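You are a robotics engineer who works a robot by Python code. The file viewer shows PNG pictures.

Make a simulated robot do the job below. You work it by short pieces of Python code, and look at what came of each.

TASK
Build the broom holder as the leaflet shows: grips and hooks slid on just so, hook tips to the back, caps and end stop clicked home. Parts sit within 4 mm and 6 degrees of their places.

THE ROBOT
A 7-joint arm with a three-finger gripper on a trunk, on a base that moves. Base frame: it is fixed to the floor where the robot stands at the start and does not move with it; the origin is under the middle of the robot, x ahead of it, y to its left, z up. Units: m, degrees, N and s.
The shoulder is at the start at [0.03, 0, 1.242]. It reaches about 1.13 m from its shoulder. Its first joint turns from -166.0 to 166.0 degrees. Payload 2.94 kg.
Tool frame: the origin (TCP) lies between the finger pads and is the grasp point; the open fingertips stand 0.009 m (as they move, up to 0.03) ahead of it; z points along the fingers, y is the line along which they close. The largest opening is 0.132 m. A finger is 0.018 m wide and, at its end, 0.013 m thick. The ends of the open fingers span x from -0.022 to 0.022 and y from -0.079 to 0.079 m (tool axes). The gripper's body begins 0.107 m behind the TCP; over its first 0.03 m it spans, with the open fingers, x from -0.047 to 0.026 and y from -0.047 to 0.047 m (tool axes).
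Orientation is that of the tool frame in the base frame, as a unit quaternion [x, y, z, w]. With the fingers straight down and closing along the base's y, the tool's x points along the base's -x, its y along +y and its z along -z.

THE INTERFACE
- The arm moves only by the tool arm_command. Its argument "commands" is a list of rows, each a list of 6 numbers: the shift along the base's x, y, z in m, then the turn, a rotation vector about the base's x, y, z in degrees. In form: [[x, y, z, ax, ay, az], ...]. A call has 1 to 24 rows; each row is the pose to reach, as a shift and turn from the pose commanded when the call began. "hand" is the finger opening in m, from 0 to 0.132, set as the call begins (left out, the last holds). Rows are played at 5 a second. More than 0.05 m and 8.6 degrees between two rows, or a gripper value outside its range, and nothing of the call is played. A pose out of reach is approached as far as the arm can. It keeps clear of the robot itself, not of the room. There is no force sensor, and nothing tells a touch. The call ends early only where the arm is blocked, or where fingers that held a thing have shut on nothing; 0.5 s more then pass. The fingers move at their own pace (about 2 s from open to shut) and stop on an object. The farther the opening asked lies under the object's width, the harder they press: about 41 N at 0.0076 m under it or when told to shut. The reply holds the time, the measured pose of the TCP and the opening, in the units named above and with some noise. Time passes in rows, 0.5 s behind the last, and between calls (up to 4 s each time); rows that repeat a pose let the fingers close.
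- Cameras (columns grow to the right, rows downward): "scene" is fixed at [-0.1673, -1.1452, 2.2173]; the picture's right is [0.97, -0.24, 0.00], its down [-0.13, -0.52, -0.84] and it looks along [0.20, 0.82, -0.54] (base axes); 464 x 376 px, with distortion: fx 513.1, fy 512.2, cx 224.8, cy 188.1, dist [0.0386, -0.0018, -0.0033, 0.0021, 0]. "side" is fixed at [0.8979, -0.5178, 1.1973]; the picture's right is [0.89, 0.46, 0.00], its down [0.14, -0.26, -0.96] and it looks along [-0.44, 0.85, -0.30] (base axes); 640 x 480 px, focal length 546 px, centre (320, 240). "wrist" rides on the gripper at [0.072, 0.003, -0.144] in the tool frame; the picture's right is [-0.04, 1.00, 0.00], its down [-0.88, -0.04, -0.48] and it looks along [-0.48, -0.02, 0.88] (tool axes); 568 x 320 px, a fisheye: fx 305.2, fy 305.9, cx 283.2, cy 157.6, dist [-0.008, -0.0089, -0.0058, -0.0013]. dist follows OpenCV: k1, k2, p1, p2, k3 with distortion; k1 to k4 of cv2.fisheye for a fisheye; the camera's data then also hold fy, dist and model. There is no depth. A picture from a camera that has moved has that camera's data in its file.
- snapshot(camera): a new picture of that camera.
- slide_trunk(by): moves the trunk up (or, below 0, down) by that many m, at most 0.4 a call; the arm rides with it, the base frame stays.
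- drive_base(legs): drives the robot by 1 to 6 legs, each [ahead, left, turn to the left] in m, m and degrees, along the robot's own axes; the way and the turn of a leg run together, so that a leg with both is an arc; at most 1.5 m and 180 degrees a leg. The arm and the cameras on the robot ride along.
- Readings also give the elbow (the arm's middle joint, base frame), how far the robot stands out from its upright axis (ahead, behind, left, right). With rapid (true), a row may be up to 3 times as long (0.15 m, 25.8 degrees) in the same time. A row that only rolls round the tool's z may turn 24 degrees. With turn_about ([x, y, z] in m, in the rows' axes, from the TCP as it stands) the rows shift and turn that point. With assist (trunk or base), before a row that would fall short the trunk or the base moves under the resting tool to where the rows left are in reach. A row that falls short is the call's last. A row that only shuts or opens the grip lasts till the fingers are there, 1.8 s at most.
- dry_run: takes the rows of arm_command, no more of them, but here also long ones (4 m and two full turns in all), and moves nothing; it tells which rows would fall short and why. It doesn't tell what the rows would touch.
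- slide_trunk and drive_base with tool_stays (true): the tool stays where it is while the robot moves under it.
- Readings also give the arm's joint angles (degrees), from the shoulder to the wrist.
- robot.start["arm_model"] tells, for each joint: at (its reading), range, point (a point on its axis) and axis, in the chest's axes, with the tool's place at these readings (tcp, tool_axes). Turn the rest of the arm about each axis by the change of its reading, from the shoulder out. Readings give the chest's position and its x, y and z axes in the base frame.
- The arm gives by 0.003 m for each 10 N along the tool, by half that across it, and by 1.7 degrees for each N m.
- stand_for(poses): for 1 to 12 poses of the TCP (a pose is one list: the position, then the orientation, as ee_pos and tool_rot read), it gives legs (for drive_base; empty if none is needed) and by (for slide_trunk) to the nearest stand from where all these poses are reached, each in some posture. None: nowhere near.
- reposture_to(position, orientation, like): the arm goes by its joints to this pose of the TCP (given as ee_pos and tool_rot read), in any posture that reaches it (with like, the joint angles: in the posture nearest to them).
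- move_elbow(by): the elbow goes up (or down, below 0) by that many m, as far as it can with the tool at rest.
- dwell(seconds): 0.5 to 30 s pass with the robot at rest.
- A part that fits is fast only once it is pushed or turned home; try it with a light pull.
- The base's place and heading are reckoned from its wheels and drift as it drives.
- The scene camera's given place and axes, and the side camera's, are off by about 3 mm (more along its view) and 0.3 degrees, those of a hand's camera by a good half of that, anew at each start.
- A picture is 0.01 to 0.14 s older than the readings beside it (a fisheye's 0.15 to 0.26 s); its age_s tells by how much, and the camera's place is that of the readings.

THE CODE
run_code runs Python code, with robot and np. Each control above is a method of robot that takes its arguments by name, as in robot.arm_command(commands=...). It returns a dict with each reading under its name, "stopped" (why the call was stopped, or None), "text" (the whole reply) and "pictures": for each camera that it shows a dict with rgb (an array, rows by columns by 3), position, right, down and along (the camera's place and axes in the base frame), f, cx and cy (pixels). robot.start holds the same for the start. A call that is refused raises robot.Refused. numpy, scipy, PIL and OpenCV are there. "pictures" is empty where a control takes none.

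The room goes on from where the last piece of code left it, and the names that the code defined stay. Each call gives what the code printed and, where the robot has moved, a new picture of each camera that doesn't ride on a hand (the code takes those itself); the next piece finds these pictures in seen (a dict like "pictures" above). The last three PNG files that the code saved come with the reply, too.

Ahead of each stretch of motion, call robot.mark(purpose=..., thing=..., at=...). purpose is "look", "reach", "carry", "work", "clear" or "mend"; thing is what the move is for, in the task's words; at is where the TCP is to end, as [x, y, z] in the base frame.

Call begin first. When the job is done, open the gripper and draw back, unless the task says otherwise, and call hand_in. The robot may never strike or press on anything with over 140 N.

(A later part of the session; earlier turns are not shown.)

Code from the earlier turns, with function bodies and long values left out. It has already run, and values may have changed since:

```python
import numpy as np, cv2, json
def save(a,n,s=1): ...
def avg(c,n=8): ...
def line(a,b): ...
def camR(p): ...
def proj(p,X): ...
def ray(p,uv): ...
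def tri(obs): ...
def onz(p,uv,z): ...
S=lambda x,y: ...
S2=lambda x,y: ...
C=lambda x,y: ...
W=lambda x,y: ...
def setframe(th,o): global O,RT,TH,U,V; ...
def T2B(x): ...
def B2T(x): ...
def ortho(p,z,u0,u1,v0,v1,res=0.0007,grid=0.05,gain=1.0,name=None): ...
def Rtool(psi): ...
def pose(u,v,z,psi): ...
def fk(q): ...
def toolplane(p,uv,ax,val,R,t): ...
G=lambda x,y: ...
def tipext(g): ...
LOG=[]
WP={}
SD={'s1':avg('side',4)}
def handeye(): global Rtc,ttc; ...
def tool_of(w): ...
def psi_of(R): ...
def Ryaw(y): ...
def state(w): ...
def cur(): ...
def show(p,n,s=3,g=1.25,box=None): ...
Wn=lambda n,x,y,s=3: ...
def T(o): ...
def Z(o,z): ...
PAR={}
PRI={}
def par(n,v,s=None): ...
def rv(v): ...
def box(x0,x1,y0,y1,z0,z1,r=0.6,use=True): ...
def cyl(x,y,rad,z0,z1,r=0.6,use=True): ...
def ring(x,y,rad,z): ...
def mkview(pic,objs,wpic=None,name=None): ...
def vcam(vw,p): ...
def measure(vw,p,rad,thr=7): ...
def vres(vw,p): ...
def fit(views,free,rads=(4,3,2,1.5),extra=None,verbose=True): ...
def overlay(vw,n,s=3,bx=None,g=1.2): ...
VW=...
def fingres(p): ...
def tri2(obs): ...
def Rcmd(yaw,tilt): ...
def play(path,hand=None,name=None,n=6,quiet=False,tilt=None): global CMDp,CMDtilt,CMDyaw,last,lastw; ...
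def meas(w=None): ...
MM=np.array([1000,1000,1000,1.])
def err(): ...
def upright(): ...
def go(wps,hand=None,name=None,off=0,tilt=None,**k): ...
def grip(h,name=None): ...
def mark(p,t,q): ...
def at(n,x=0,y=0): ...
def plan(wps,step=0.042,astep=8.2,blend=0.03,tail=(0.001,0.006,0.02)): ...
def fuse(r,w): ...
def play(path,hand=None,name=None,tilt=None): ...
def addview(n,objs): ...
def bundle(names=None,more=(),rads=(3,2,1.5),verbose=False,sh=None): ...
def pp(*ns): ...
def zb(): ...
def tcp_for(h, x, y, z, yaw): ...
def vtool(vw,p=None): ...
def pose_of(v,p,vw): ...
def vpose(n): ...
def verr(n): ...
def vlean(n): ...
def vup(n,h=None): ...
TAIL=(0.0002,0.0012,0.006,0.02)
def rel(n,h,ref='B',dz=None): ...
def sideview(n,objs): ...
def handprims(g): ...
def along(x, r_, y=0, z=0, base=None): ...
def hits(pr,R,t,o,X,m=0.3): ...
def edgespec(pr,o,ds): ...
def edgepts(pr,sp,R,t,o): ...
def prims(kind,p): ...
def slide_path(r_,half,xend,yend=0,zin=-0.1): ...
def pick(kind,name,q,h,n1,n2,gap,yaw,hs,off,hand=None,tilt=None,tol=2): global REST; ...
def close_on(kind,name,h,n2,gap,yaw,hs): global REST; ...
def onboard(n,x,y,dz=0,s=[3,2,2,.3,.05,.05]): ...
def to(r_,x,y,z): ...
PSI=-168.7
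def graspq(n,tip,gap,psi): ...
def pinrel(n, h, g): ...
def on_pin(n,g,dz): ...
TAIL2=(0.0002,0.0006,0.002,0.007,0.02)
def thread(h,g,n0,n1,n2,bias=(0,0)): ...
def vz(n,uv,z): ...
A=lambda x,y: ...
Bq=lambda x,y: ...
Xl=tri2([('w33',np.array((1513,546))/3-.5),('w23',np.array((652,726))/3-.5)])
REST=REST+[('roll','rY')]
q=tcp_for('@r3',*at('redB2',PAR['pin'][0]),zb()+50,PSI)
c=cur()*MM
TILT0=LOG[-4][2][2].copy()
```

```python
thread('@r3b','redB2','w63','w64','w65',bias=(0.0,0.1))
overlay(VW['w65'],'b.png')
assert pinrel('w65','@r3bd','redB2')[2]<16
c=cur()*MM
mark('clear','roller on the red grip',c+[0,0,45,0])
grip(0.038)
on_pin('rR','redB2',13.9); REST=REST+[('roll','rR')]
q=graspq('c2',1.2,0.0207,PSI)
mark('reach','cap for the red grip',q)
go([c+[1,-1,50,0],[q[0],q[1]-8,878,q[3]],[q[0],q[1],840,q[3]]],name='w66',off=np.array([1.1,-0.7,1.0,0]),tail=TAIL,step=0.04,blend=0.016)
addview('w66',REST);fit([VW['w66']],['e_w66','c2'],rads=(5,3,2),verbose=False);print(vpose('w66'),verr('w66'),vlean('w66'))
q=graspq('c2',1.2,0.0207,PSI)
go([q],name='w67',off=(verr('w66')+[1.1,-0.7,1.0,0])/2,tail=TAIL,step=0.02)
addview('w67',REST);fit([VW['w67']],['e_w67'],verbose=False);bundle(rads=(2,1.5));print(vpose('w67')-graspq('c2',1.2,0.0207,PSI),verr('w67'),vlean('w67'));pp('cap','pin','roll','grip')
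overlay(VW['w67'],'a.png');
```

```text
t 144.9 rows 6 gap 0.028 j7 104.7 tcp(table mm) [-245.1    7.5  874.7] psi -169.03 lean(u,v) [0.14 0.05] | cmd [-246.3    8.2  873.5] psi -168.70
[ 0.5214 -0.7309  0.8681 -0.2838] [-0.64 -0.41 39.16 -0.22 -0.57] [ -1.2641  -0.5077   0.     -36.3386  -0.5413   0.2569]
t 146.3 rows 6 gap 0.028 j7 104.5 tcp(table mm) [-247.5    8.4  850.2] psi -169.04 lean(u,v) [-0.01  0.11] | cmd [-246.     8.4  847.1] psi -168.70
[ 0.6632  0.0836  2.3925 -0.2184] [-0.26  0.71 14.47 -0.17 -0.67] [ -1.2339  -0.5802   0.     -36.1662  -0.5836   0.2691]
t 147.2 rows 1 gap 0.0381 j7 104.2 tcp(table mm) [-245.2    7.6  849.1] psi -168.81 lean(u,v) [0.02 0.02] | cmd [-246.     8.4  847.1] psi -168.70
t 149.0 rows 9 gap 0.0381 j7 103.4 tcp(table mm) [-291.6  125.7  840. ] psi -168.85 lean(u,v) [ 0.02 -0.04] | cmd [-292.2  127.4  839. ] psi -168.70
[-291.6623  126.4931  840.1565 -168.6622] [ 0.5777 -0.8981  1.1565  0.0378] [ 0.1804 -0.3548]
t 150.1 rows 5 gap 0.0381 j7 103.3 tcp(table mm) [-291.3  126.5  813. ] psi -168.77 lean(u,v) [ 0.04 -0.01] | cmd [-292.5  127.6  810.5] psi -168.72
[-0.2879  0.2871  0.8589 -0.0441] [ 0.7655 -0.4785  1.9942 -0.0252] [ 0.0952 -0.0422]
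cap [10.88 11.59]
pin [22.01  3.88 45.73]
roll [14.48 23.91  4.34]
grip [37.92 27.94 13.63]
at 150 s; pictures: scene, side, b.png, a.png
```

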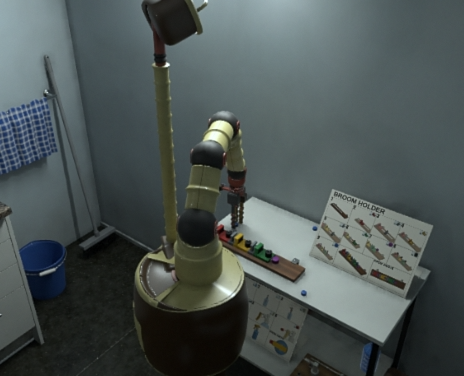

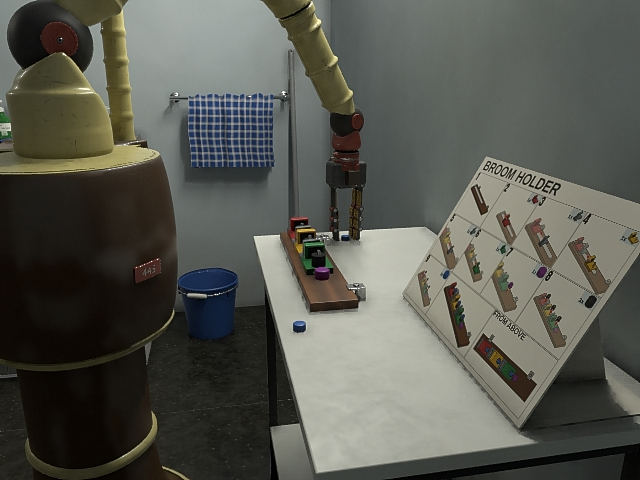

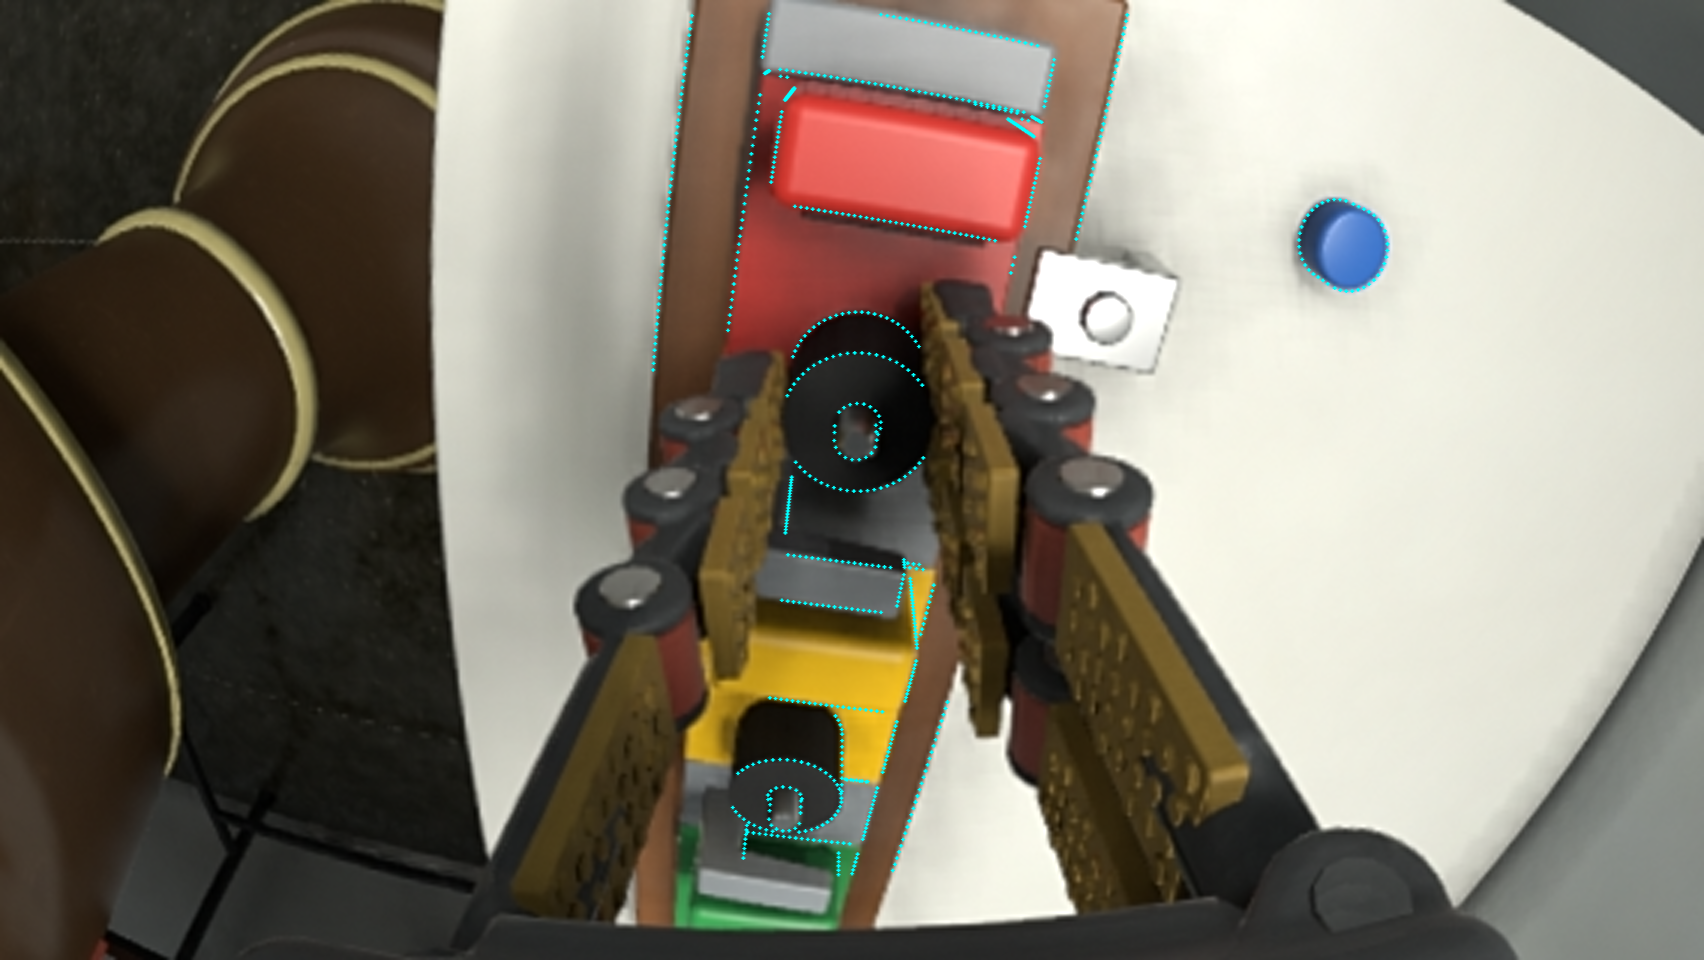

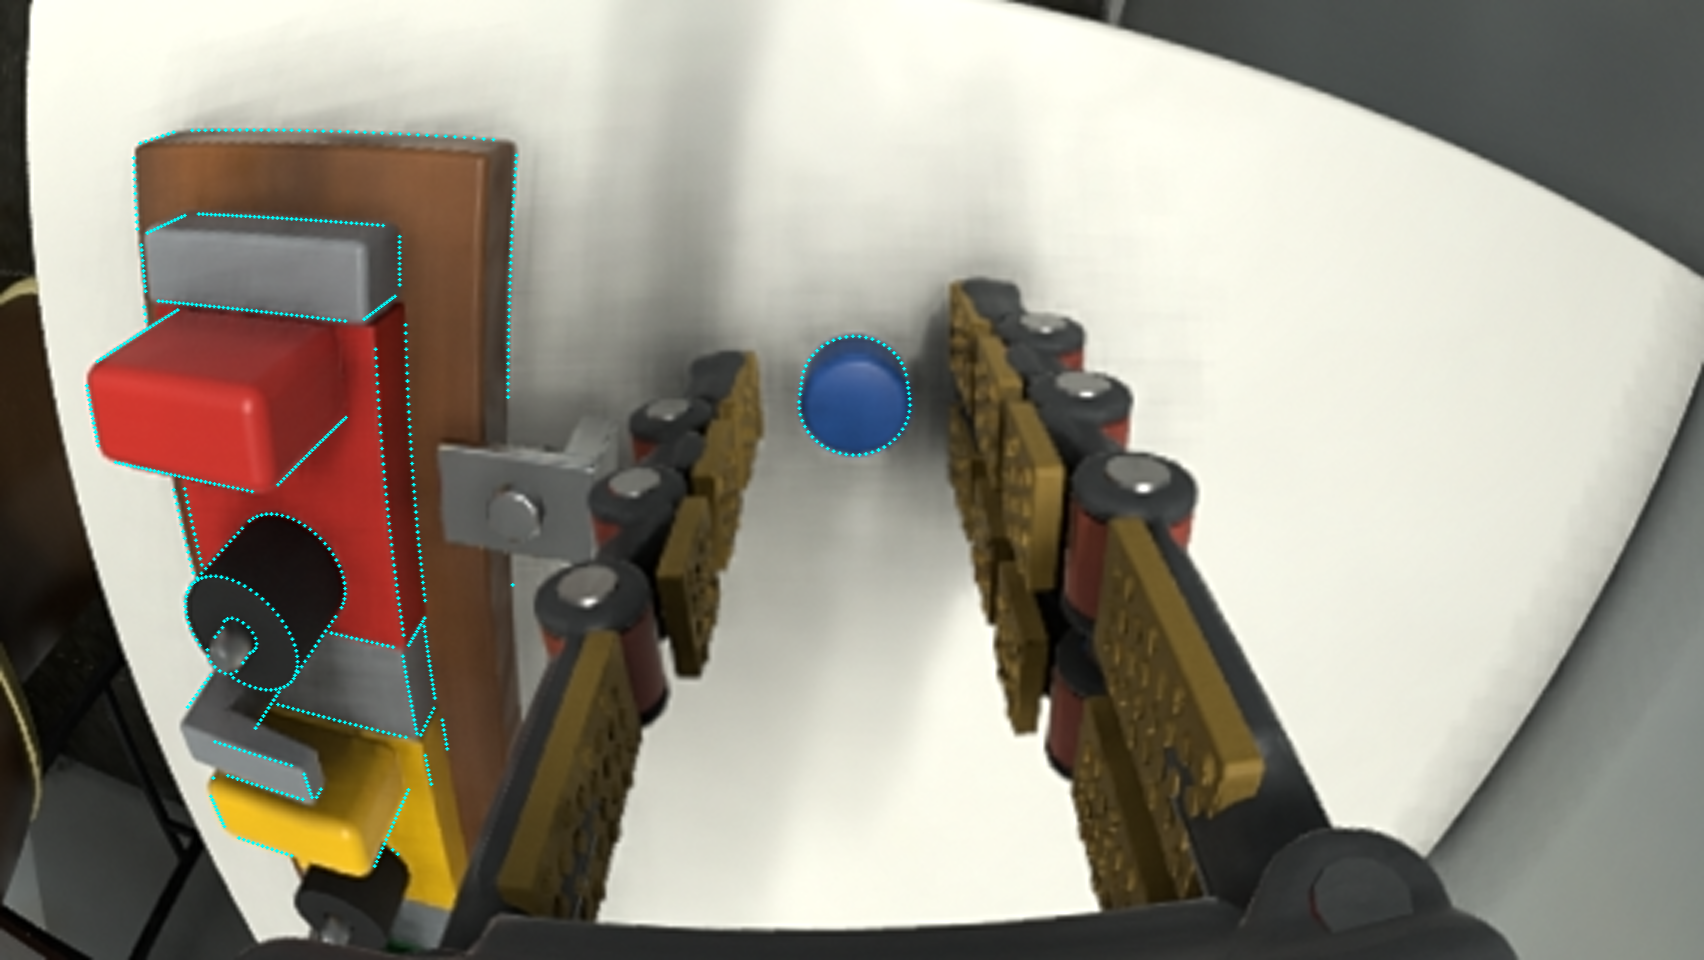

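```python
close_on('cap','c2','@c2','w68',0.0172,0,[1.5,1,.01,.5,.2,.2])
overlay(VW['w68'],'b.png',8,(210,70,360,190),1.4)
assert 0.0195<last['finger_gap']<0.022
q=tcp_for('@c2',*at('redB2',PAR['pin'][0]),zb()+50,PSI);print(q)
mark('carry','cap for the red grip',q-[0,0,12,0])
c=cur()*MM
go([[c[0]+1,c[1]-2,868,c[3]],[q[0]-3,q[1]+10,897,q[3]],q],name='w69',off=np.array([0.9,-0.4,1.3,-.1]),tail=TAIL2,step=0.032,blend=0.02)
par('@c2b',PAR['@c2'],[2,2,.01,.4,.2,.2])
addview('w69',[('cap','@c2b')]+REST);fit([VW['w69']],['e_w69','@c2b'],rads=(3,2,1.5));bundle(rads=(2.5,1.5));print(vpose('w69'),verr('w69'),vlean('w69'),pinrel('w69','@c2b','redB2'),rel('w69','redB2'),rel('w69','rR'))
overlay(VW['w69'],'a.png');
```

```text
t 151.7 rows 1 gap 0.0214 j7 103.2 tcp(table mm) [-291.6  127.1  811.6] psi -168.73 lean(u,v) [ 0.1  -0.28] | cmd [-292.5  127.6  810.5] psi -168.72
e_w68 [ 0.31  0.04 -0.08 -0.    0.05 -0.01] +- [0.18 0.19 0.15 0.05 0.06 0.04]
@c2 [ -0.77  -0.07   0.   -29.74  -0.25  -0.05] +- [0.21 0.12 0.01 0.44 0.2  0.2 ]
res [(767, 0.23)]
[-291.7156  127.5918  811.67   -168.6896] [0.7622 0.0058 1.2148 0.0292] [ 0.0972 -0.2352] [-294.49  119.23    0.2  -167.97    0.      0.  ]
[-244.7326    8.2694  878.595  -168.7   ]
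t 154.0 rows 11 gap 0.0214 j7 104.0 tcp(table mm) [-245.4    7.1  879.5] psi -168.79 lean(u,v) [ 0.12 -0.27] | cmd [-245.6    8.7  877.3] psi -168.60
e_w69 [ 0.38  0.31  0.79 -0.    0.18  0.  ] +- [0.23 0.18 0.09 0.04 0.05 0.03]
@c2b [ -0.54  -0.05   0.   -29.53  -0.25  -0.06] +- [0.18 0.14 0.01 0.37 0.2  0.2 ]
res [(685, 0.3)]
[-244.9034    8.0475  879.0087 -168.7094] [ 0.7292 -0.6219  1.7137 -0.1094] [ 0.1057 -0.1423] [-0.21 -0.34 49.97  0.01 -0.09] [-268.25    0.68    0.76   -0.19   -0.01   -0.06] [-246.58    0.93   14.57    0.72   -0.01   -0.02]
at 154 s; pictures: scene, side, b.png, a.png
```

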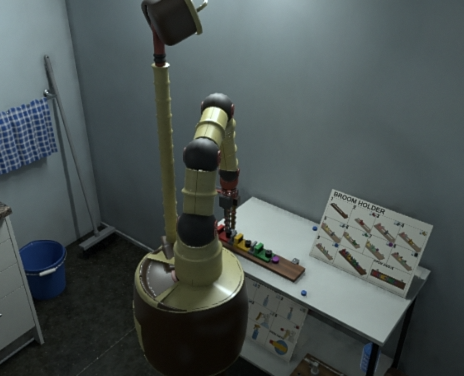

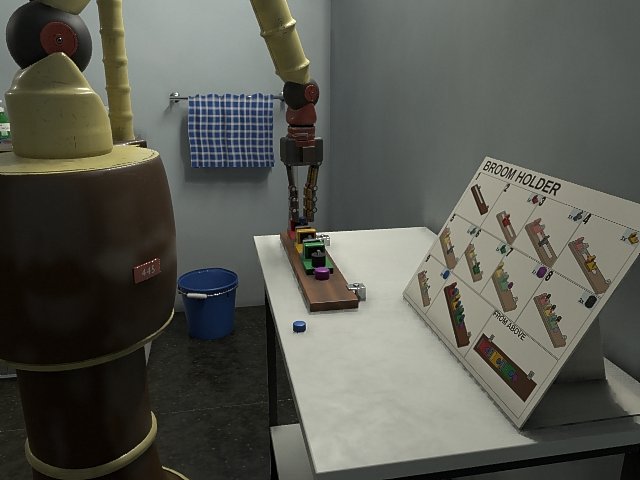

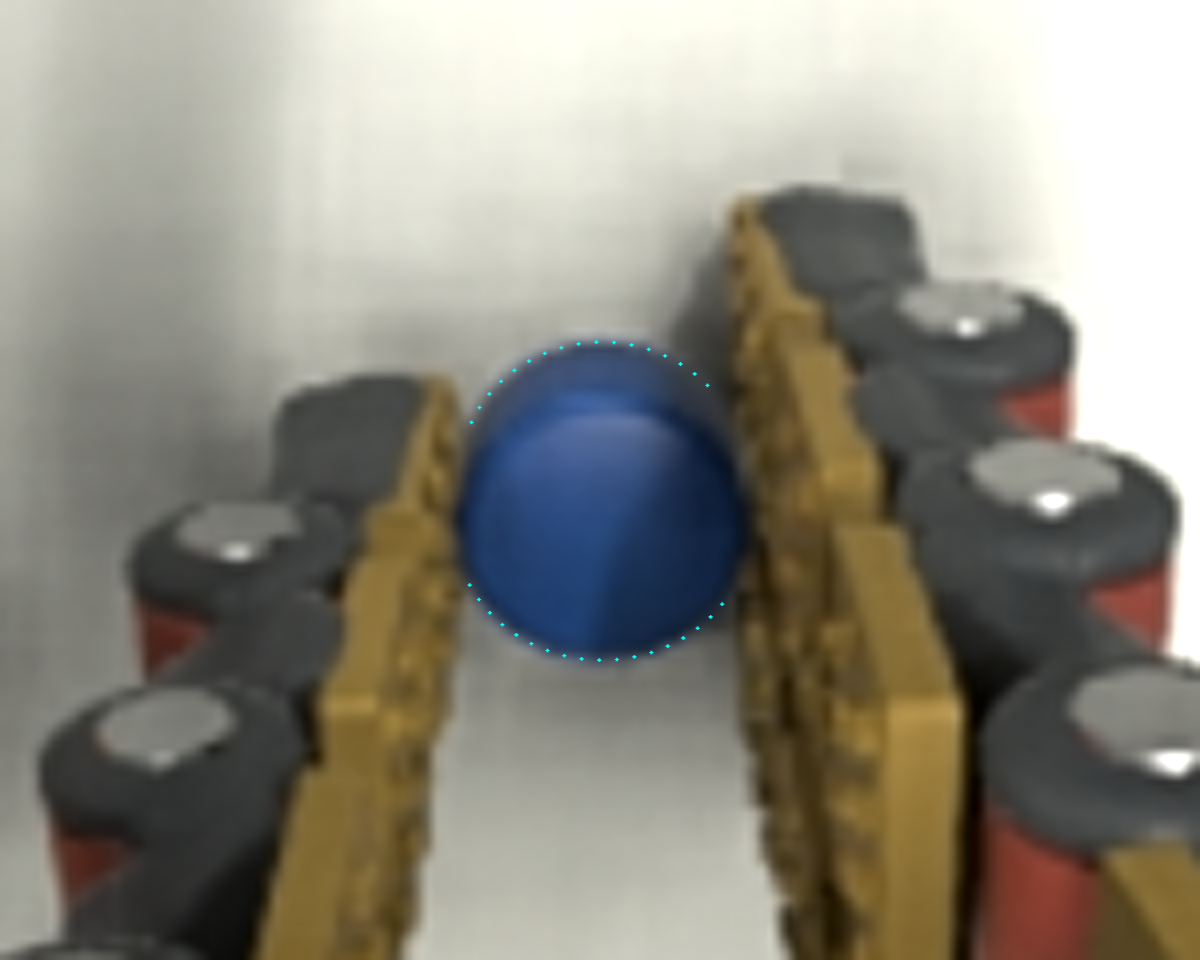

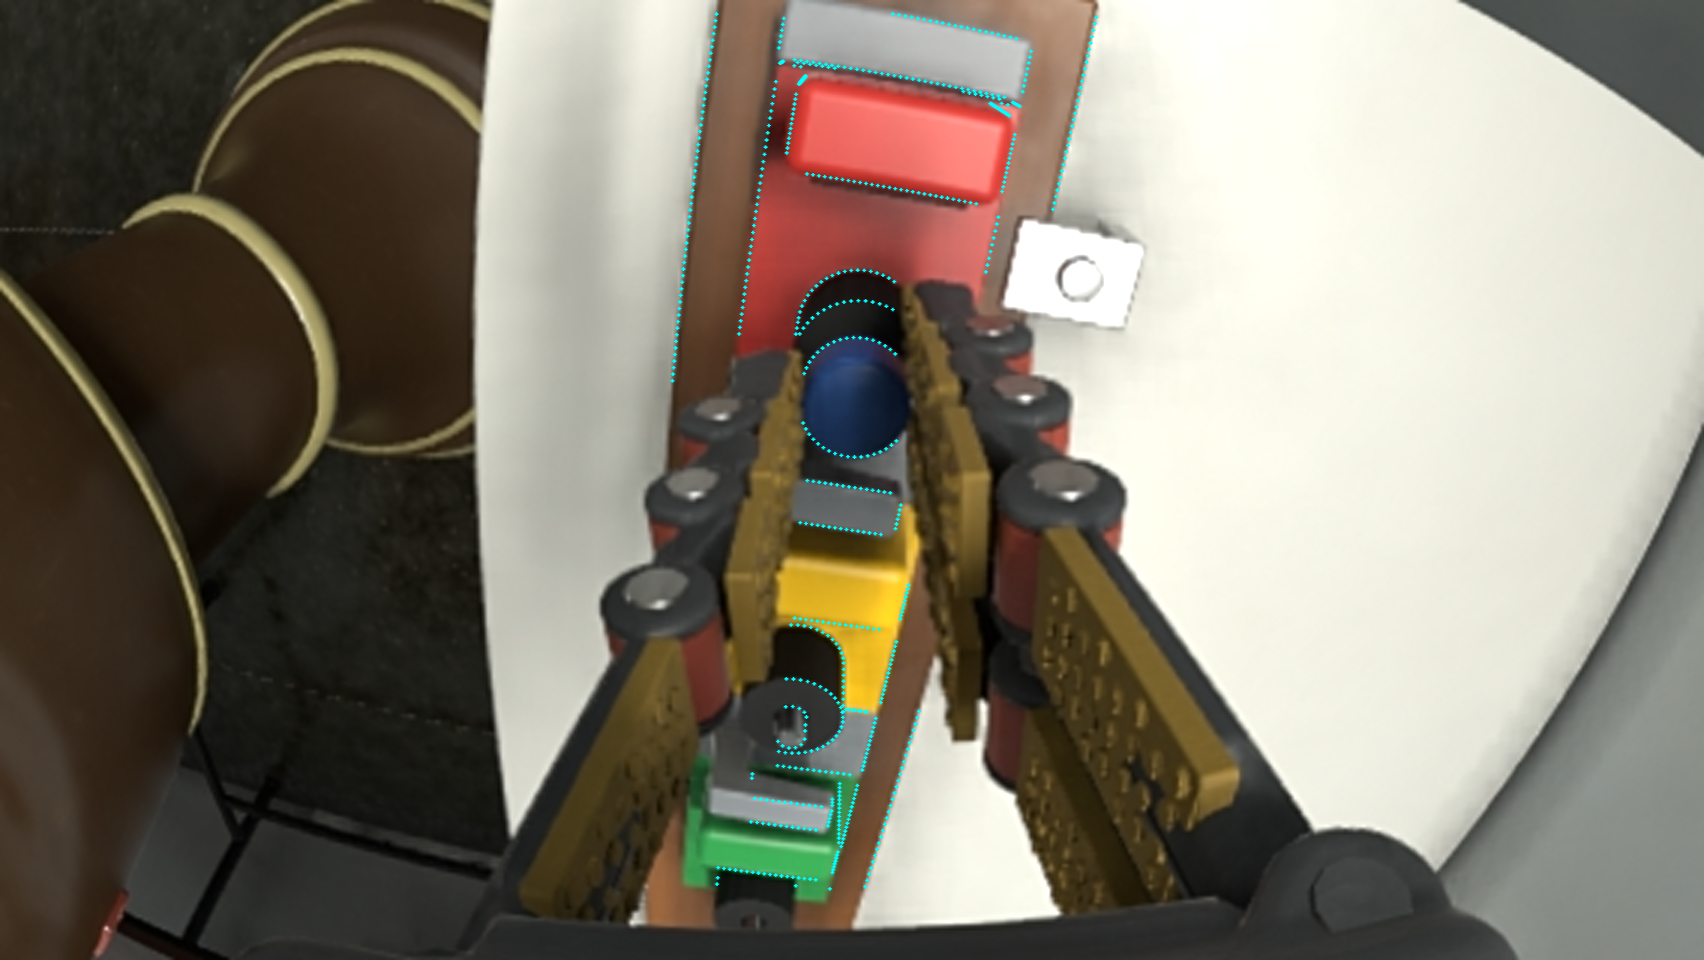

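```python
def capfit(n,h,g,sfx):
    par(h+sfx,PAR[h],[.5,1,.01,2,.5,.5])
    addview(n,[('cap',h+sfx)]+REST);fit([VW[n]],['e_'+n,h+sfx],rads=(4,3,2,1.5),verbose=False);r_=pinrel(n,h+sfx,g);print('  err',verr(n),'cap',r_,'rigid',pinrel(n,h,g)[:3],'inhand',PAR[h+sfx][[0,1,3]]);return r_
def cap_on(h,g,n0,n1,n2):
    r_=pinrel(n0,h,g); r_[2]-=verr(n0)[2]-1.3
    play([to(r_,0,0,z) for z in(48,46.4,45,43.4,42.2,41.8)],name=n1)
    r_=capfit(n1,h,g,'c'); assert r_[2]<44.6
    r_=pinrel(n1,h,g); r_[2]-=verr(n1)[2]-1.3
    mark('work','cap',to(r_,0,0,39.5)*MM)
    play([to(r_,r_[0]*.5,r_[1]*.5,z) for z in(41,39.5,37,34.5,32.3,31.2,31)],hand=0.0137,name=n2)
    capfit(n2,h,g,'d')
def cap_pull(h,g,n2,n3):
    c=cur()*MM; z0=vpose(n2)[2]-1.3
    play([np.array([c[0],c[1],z0+d,c[3]])/MM for d in(-2.3,0.7,2.2,2.6,2.7)],name=n3)
    capfit(n3,h,g,'e'); print('rose by',vpose(n3)[2]-vpose(n2)[2])
cap_on('@c2b','redB2','w69','w70','w71')
overlay(VW['w71'],'a.png');
```

```text
t 155.5 rows 6 gap 0.0214 j7 104.0 tcp(table mm) [-244.6    7.8  870.1] psi -168.76 lean(u,v) [ 0.1 -0.3] | cmd [-245.4    9.   869.5] psi -168.60
  err [ 0.0113 -0.2062  1.3059 -0.111 ] cap [-0.93  0.32 42.44  0.04 -0.11] rigid [-0.74  0.39 41.81] inhand [ -0.3213  -0.0245 -28.9071]
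t 157.5 rows 7 gap 0.0206 j7 104.2 tcp(table mm) [-245.7    8.7  867. ] psi -168.74 lean(u,v) [ 0.13 -0.33] | cmd [-245.1    8.8  858.7] psi -168.60
  err [ 0.2691 -0.2669  8.3328 -0.1544] cap [-0.35  0.01 38.65 -0.07  0.06] rigid [-0.06  0.06 38.03] inhand [ -0.2283  -0.0585 -28.913 ]
at 158 s; pictures: scene, side, a.png
```

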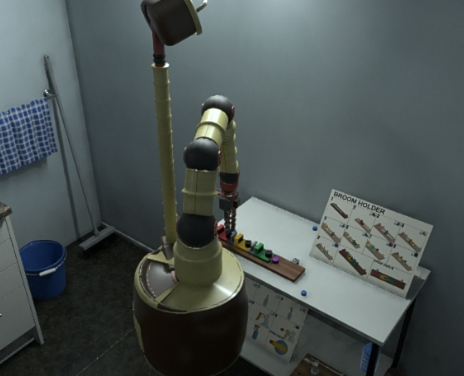

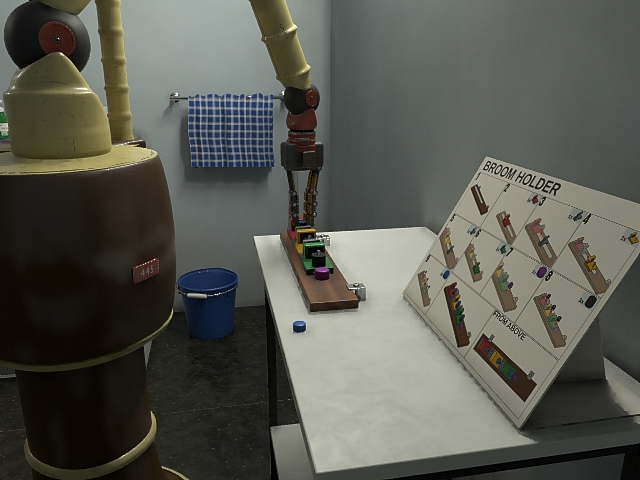

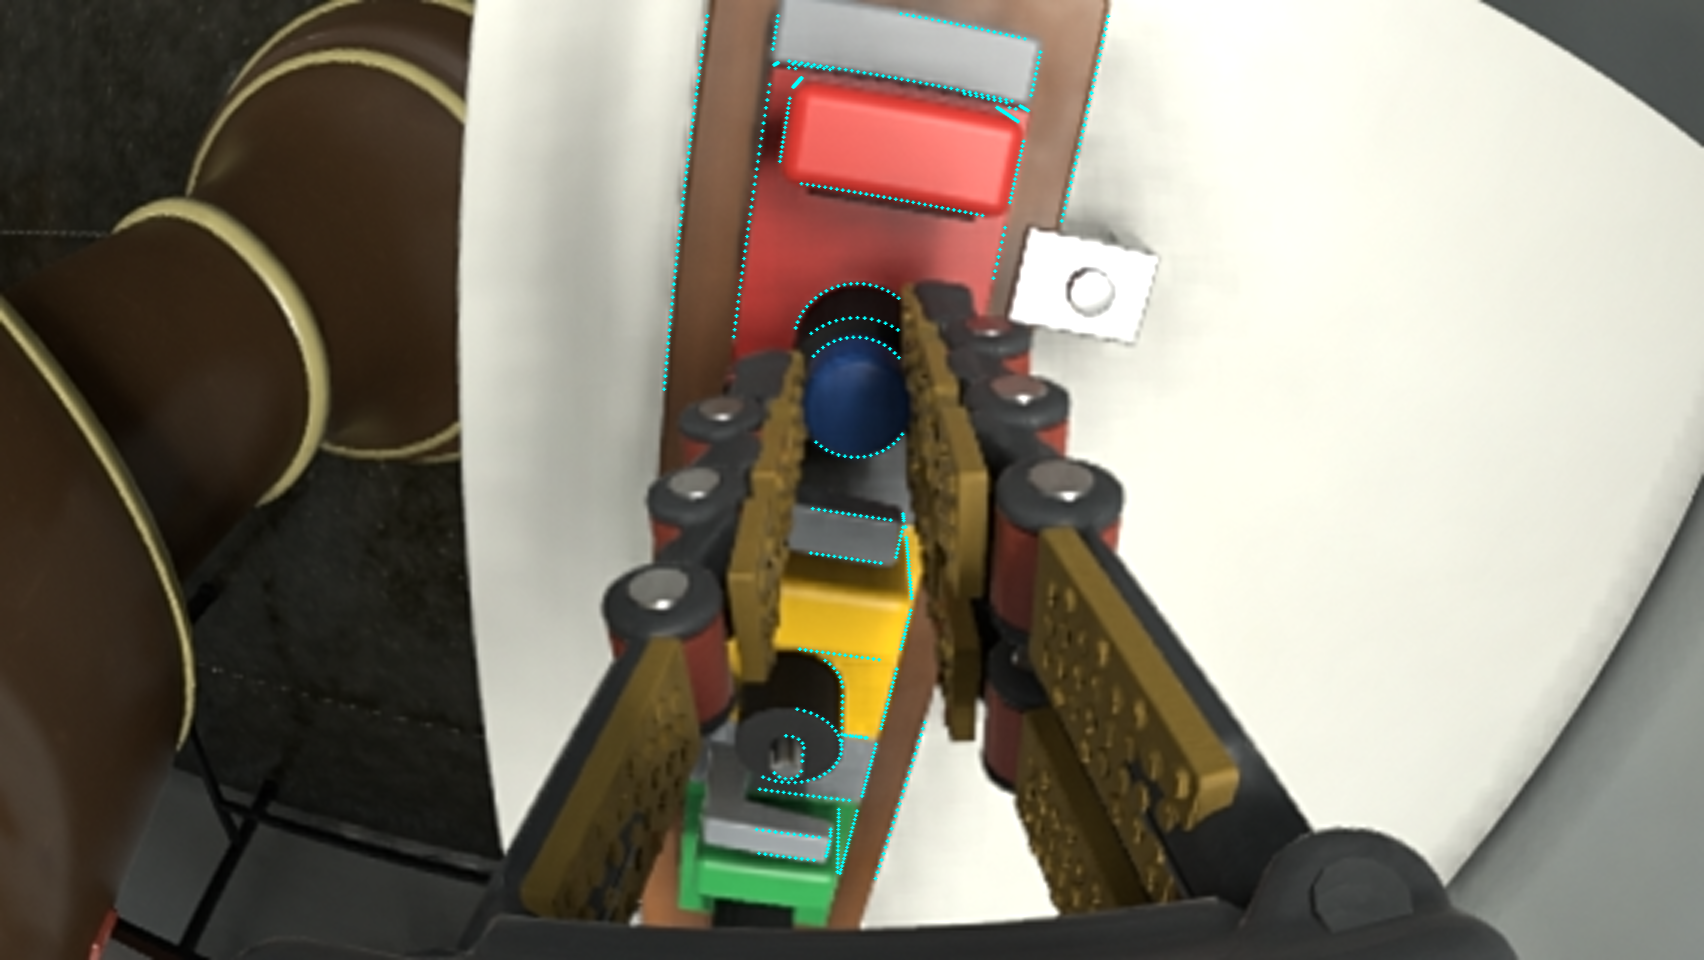

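```python
def cap_pull(h,g,n2,n3):
    c=cur()*MM; z0=vpose(n2)[2]-1.3
    play([np.array([c[0],c[1],z0+d,c[3]])/MM for d in(-2.3,1.0,2.7,3.2,3.3)],name=n3)
    capfit(n3,h,g,'e'); d=vpose(n3)[2]-vpose(n2)[2]; print('rose by',d); return d
cap_pull('@c2b','redB2','w71','w72')
overlay(VW['w72'],'a.png');
```

```text
t 158.6 rows 5 gap 0.0206 j7 104.0 tcp(table mm) [-245.     7.9  868.6] psi -168.84 lean(u,v) [ 0.02 -0.28] | cmd [-245.1    8.8  869.1] psi -168.60
  err [ 0.1356 -0.55   -1.1673 -0.0855] cap [-0.51 -0.21 39.45  0.03  0.  ] rigid [-0.24 -0.19 38.86] inhand [ -0.2604  -0.0849 -28.95  ]
rose by 0.832666512414221
at 159 s; pictures: scene, side, a.png
```

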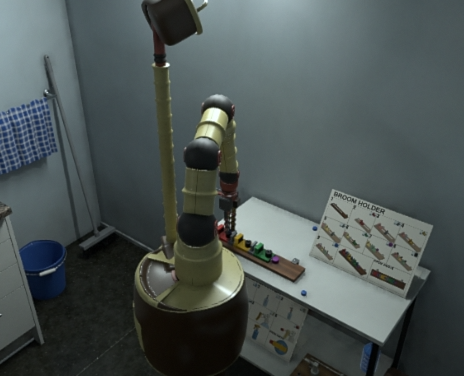

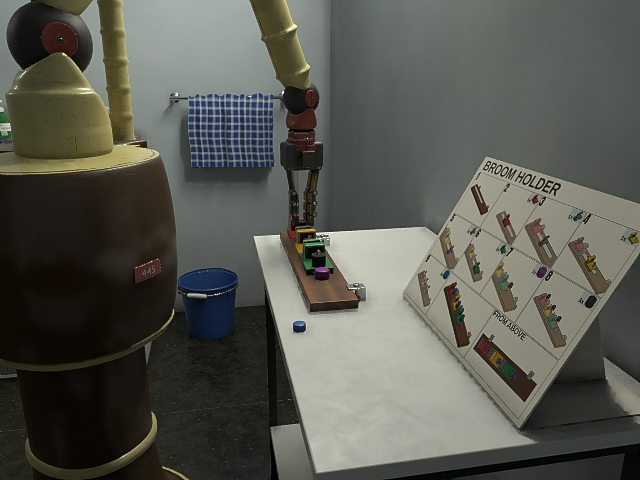

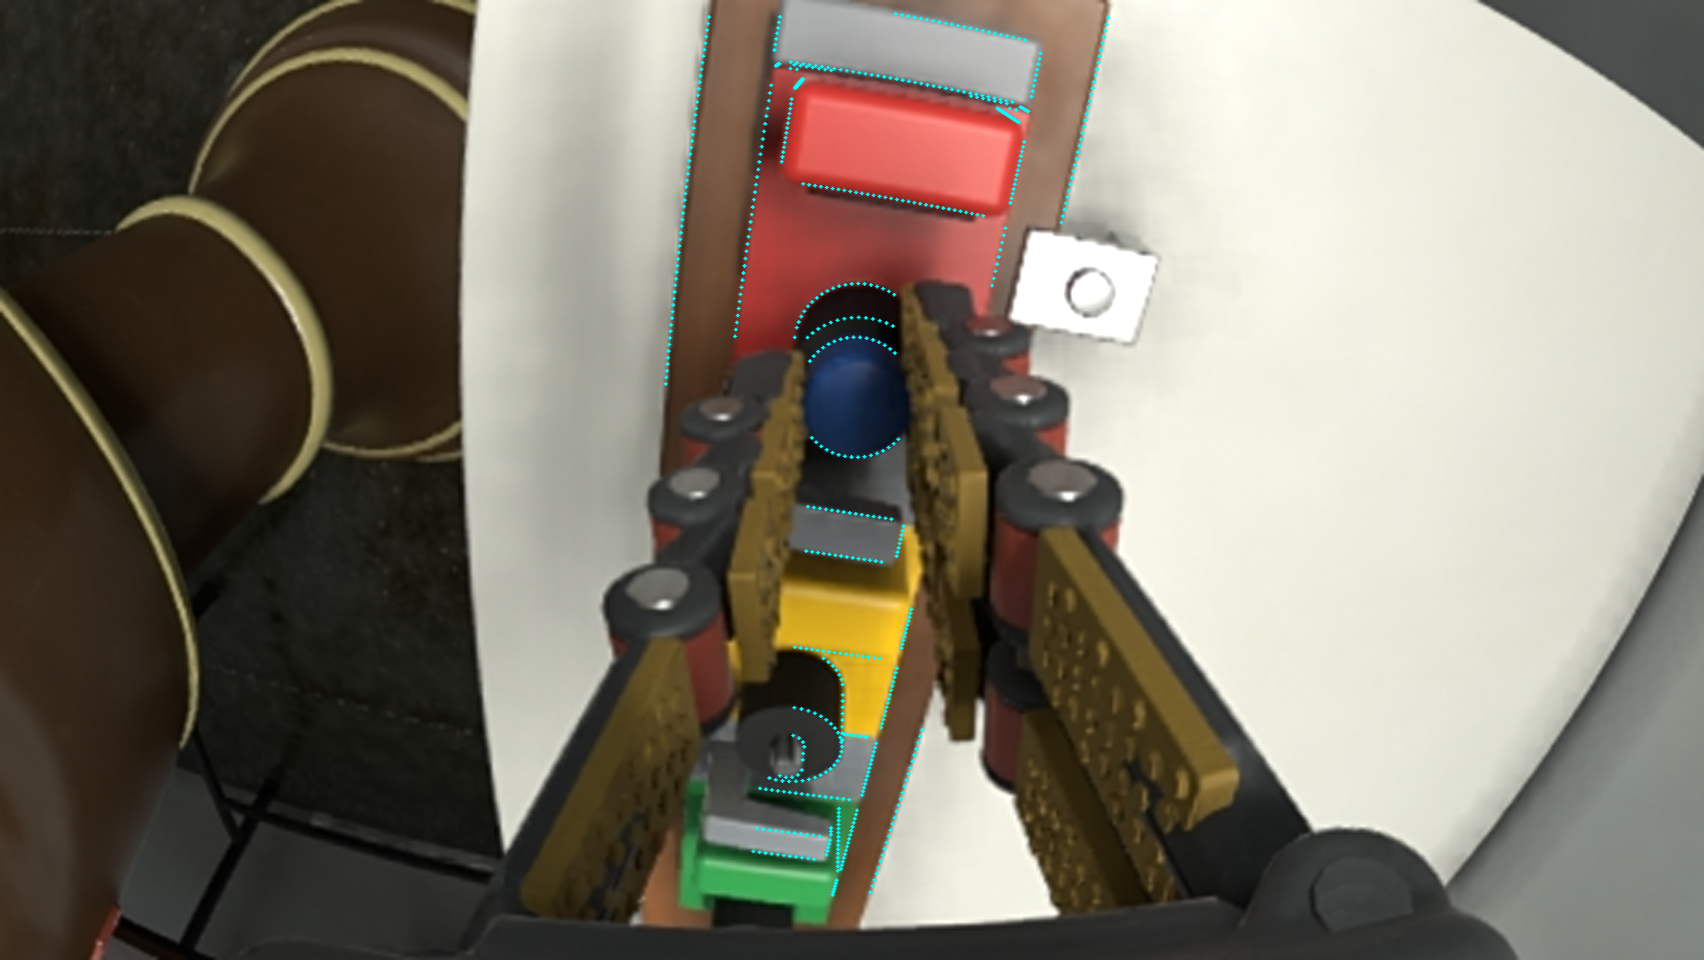

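```python
c=cur()*MM
mark('clear','cap on the red grip',c+[0,0,30,0])
grip(0.034)
on_pin('cR','redB2',38.2); REST=REST+[('cap','cR')]
q=graspq('c3',1.4,0.0207,-180.7);print(q)
mark('reach','cap for the yellow grip',q)
go([c+[.5,-.5,34,0],[q[0]-22,q[1]-26,885,q[3]],[q[0]-1,q[1]-1.5,842,q[3]]],name='w73',off=np.array([0.8,-0.7,0.6,0.1]),tail=TAIL2,step=0.038,blend=0.016,tilt=TILT0+RT@[0,0.15,0])
addview('w73',REST);fit([VW['w73']],['e_w73','c3'],rads=(5,3,2),verbose=False);bundle(rads=(2,1.5));print(vpose('w73'),verr('w73'),vlean('w73'));pp('c3')
overlay(VW['w73'],'a.png');
```

```text
t 159.6 rows 1 gap 0.0334 j7 103.9 tcp(table mm) [-245.1    8.5  870.2] psi -168.82 lean(u,v) [ 0.02 -0.28] | cmd [-245.1    8.8  869.1] psi -168.60
[  13.2107  322.8924  811.7373 -180.7   ]
t 163.4 rows 17 gap 0.0334 j7 87.4 tcp(table mm) [ 13.1 322.  842. ] psi 179.32 lean(u,v) [-0.26 -0.1 ] | cmd [ 11.4 322.1 841.4] psi -180.80
[  11.5891  321.3585  841.451  -180.5988] [ 0.1785 -0.734   0.051   0.2012] [-0.3014 -0.1703]
c3 [ 13.83 323.01  -0.  ]
at 163 s; pictures: scene, side, a.png
```

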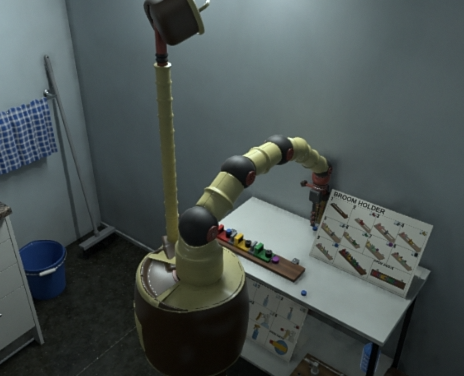

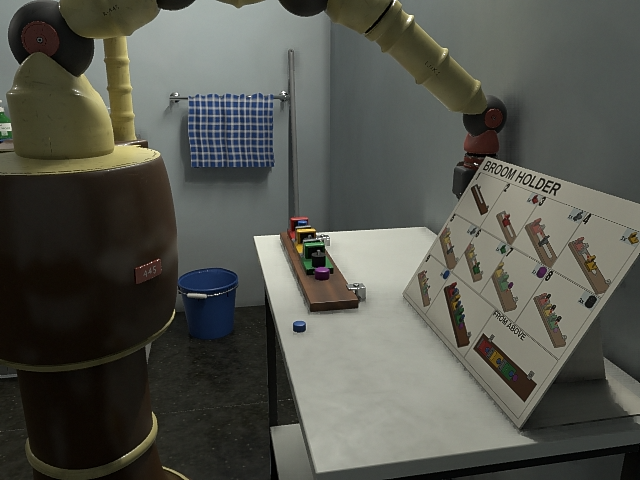

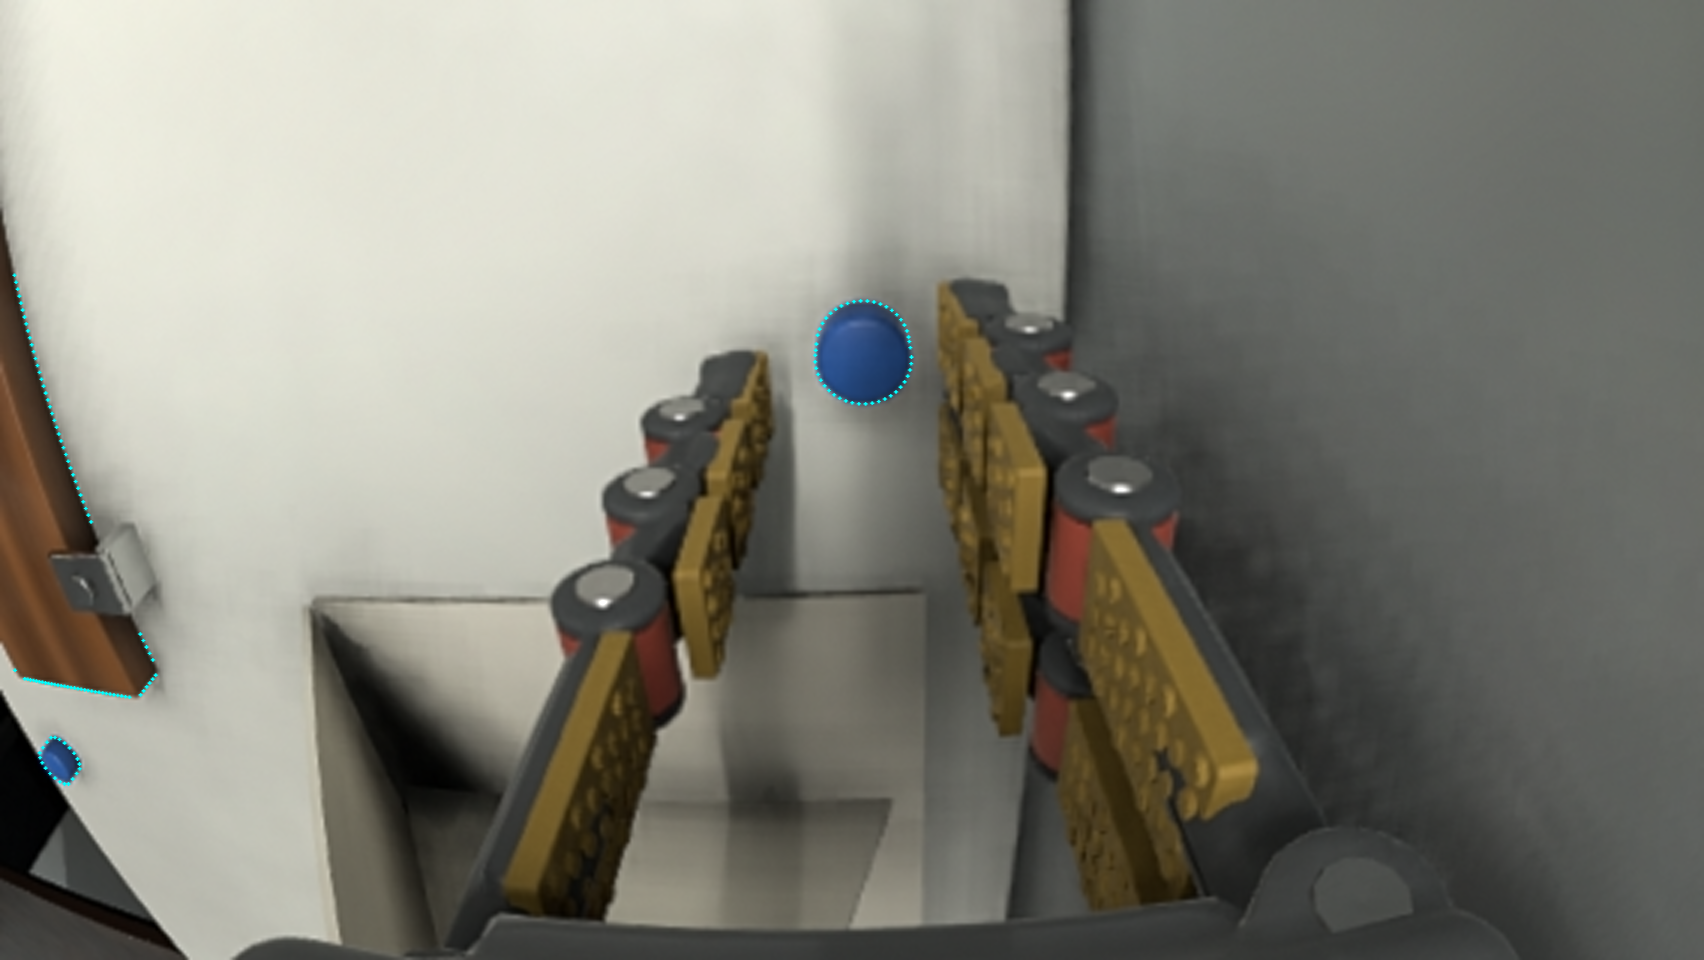

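```python
q=graspq('c3',1.4,0.0207,-180.7)
go([q],name='w74',off=np.array([0.4,-0.8,0.3,0.15]),tail=TAIL,step=0.02)
addview('w74',REST);fit([VW['w74']],['e_w74'],verbose=False);d=vpose('w74')-q;print(d,vlean('w74'))
assert abs(d[0])<1.3 and abs(d[1])<1.6 and -1<d[2]<2
close_on('cap','c3','@c3','w75',0.0172,0,[1.5,1,.01,.5,.2,.2])
overlay(VW['w75'],'b.png',8,(210,70,360,190),1.4)
assert 0.0195<last['finger_gap']<0.022
q=tcp_for('@c3',*at('yelB2',PAR['pin'][0]),zb()+50,PSI);print(q)
mark('carry','cap for the yellow grip',q-[0,0,12,0])
c=cur()*MM
go([[c[0]-4,c[1]-6,850,c[3]],[q[0]+22,q[1]+45,897,q[3]-2],[q[0],q[1],897,q[3]],q],name='w76',off=np.array([0.8,-0.4,1.3,0]),tail=TAIL2,step=0.038,blend=0.02,tilt=TILT0)
par('@c3b',PAR['@c3'],[2,2,.01,.4,.2,.2])
addview('w76',[('cap','@c3b')]+REST);fit([VW['w76']],['e_w76','@c3b'],rads=(3,2,1.5));print(pinrel('w76','@c3b','yelB2'))
# the sliders may have shifted a little: give them fresh poses
def fresh(old,new):
    global REST
    par(new,PAR[old],PRI[old][1]*[.4,.4,.5,.5,1,1]); REST=[(o[0],new if o[1]==old else o[1]) for o in REST]
for a,b in(('yelB2','yelB3'),('hAB2','hAB3'),('rY','rY2')): fresh(a,b)
addview('w76',[('cap','@c3b')]+REST);fit([VW['w76']],['e_w76','@c3b','yelB3','hAB3','rY2'],rads=(2,1.5),verbose=False)
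print(vpose('w76'),verr('w76'),vlean('w76'),pinrel('w76','@c3b','yelB3'),rel('w76','yelB3'),rel('w76','rY2'))
overlay(VW['w76'],'a.png');
```

```text
t 164.6 rows 5 gap 0.0334 j7 87.3 tcp(table mm) [ 13.1 323.7 812.5] psi 179.33 lean(u,v) [-0.25 -0.08] | cmd [ 12.9 323.7 811.5] psi -180.85
[0.3157 0.4664 0.6894 0.1006] [-0.2022 -0.1061]
t 165.3 rows 1 gap 0.0208 j7 87.4 tcp(table mm) [ 13.5 323.5 812.5] psi 179.33 lean(u,v) [-0.24 -0.12] | cmd [ 12.9 323.7 811.5] psi -180.85
e_w75 [ 0.28  0.03  0.2  -0.01  0.02 -0.02] +- [0.57 0.47 0.58 0.08 0.07 0.07]
@c3 [ -0.13  -0.26   0.   -30.29  -0.12   0.22] +- [0.2  0.13 0.01 0.44 0.2  0.2 ]
res [(98, 0.16)]
[  13.6919  323.8133  812.3197 -180.6393] [0.7655 0.0937 0.8601 0.2107] [-0.2327 -0.113 ] [   7.63  319.37    0.32 -179.92    0.      0.01]
[-137.8592    6.7498  879.0283 -168.7   ]
t 168.9 rows 16 gap 0.0208 j7 92.8 tcp(table mm) [-138.     5.3  877.6] psi -168.86 lean(u,v) [ 0.12 -0.27] | cmd [-138.7    7.1  877.7] psi -168.70
e_w76 [ 0.73  0.55 -0.61 -0.14  0.1   0.05] +- [0.23 0.19 0.1  0.05 0.05 0.03]
@c3b [  0.09  -0.23   0.   -30.09  -0.12   0.21] +- [0.18 0.14 0.01 0.37 0.2  0.2 ]
res [(562, 0.28)]
[ 0.18 -0.54 49.22 -0.43 -0.02]
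[-137.6354    6.3068  878.6591 -168.8497] [ 1.0237 -0.843   0.9307 -0.1497] [ 0.2447 -0.1164] [ 0.18 -0.2  49.23 -0.43 -0.04] [-161.93    0.25    0.6    -0.38   -0.06   -0.01] [-140.77    0.22   14.71    0.72   -0.01   -0.06]
at 169 s; pictures: scene, side, b.png, a.png
```

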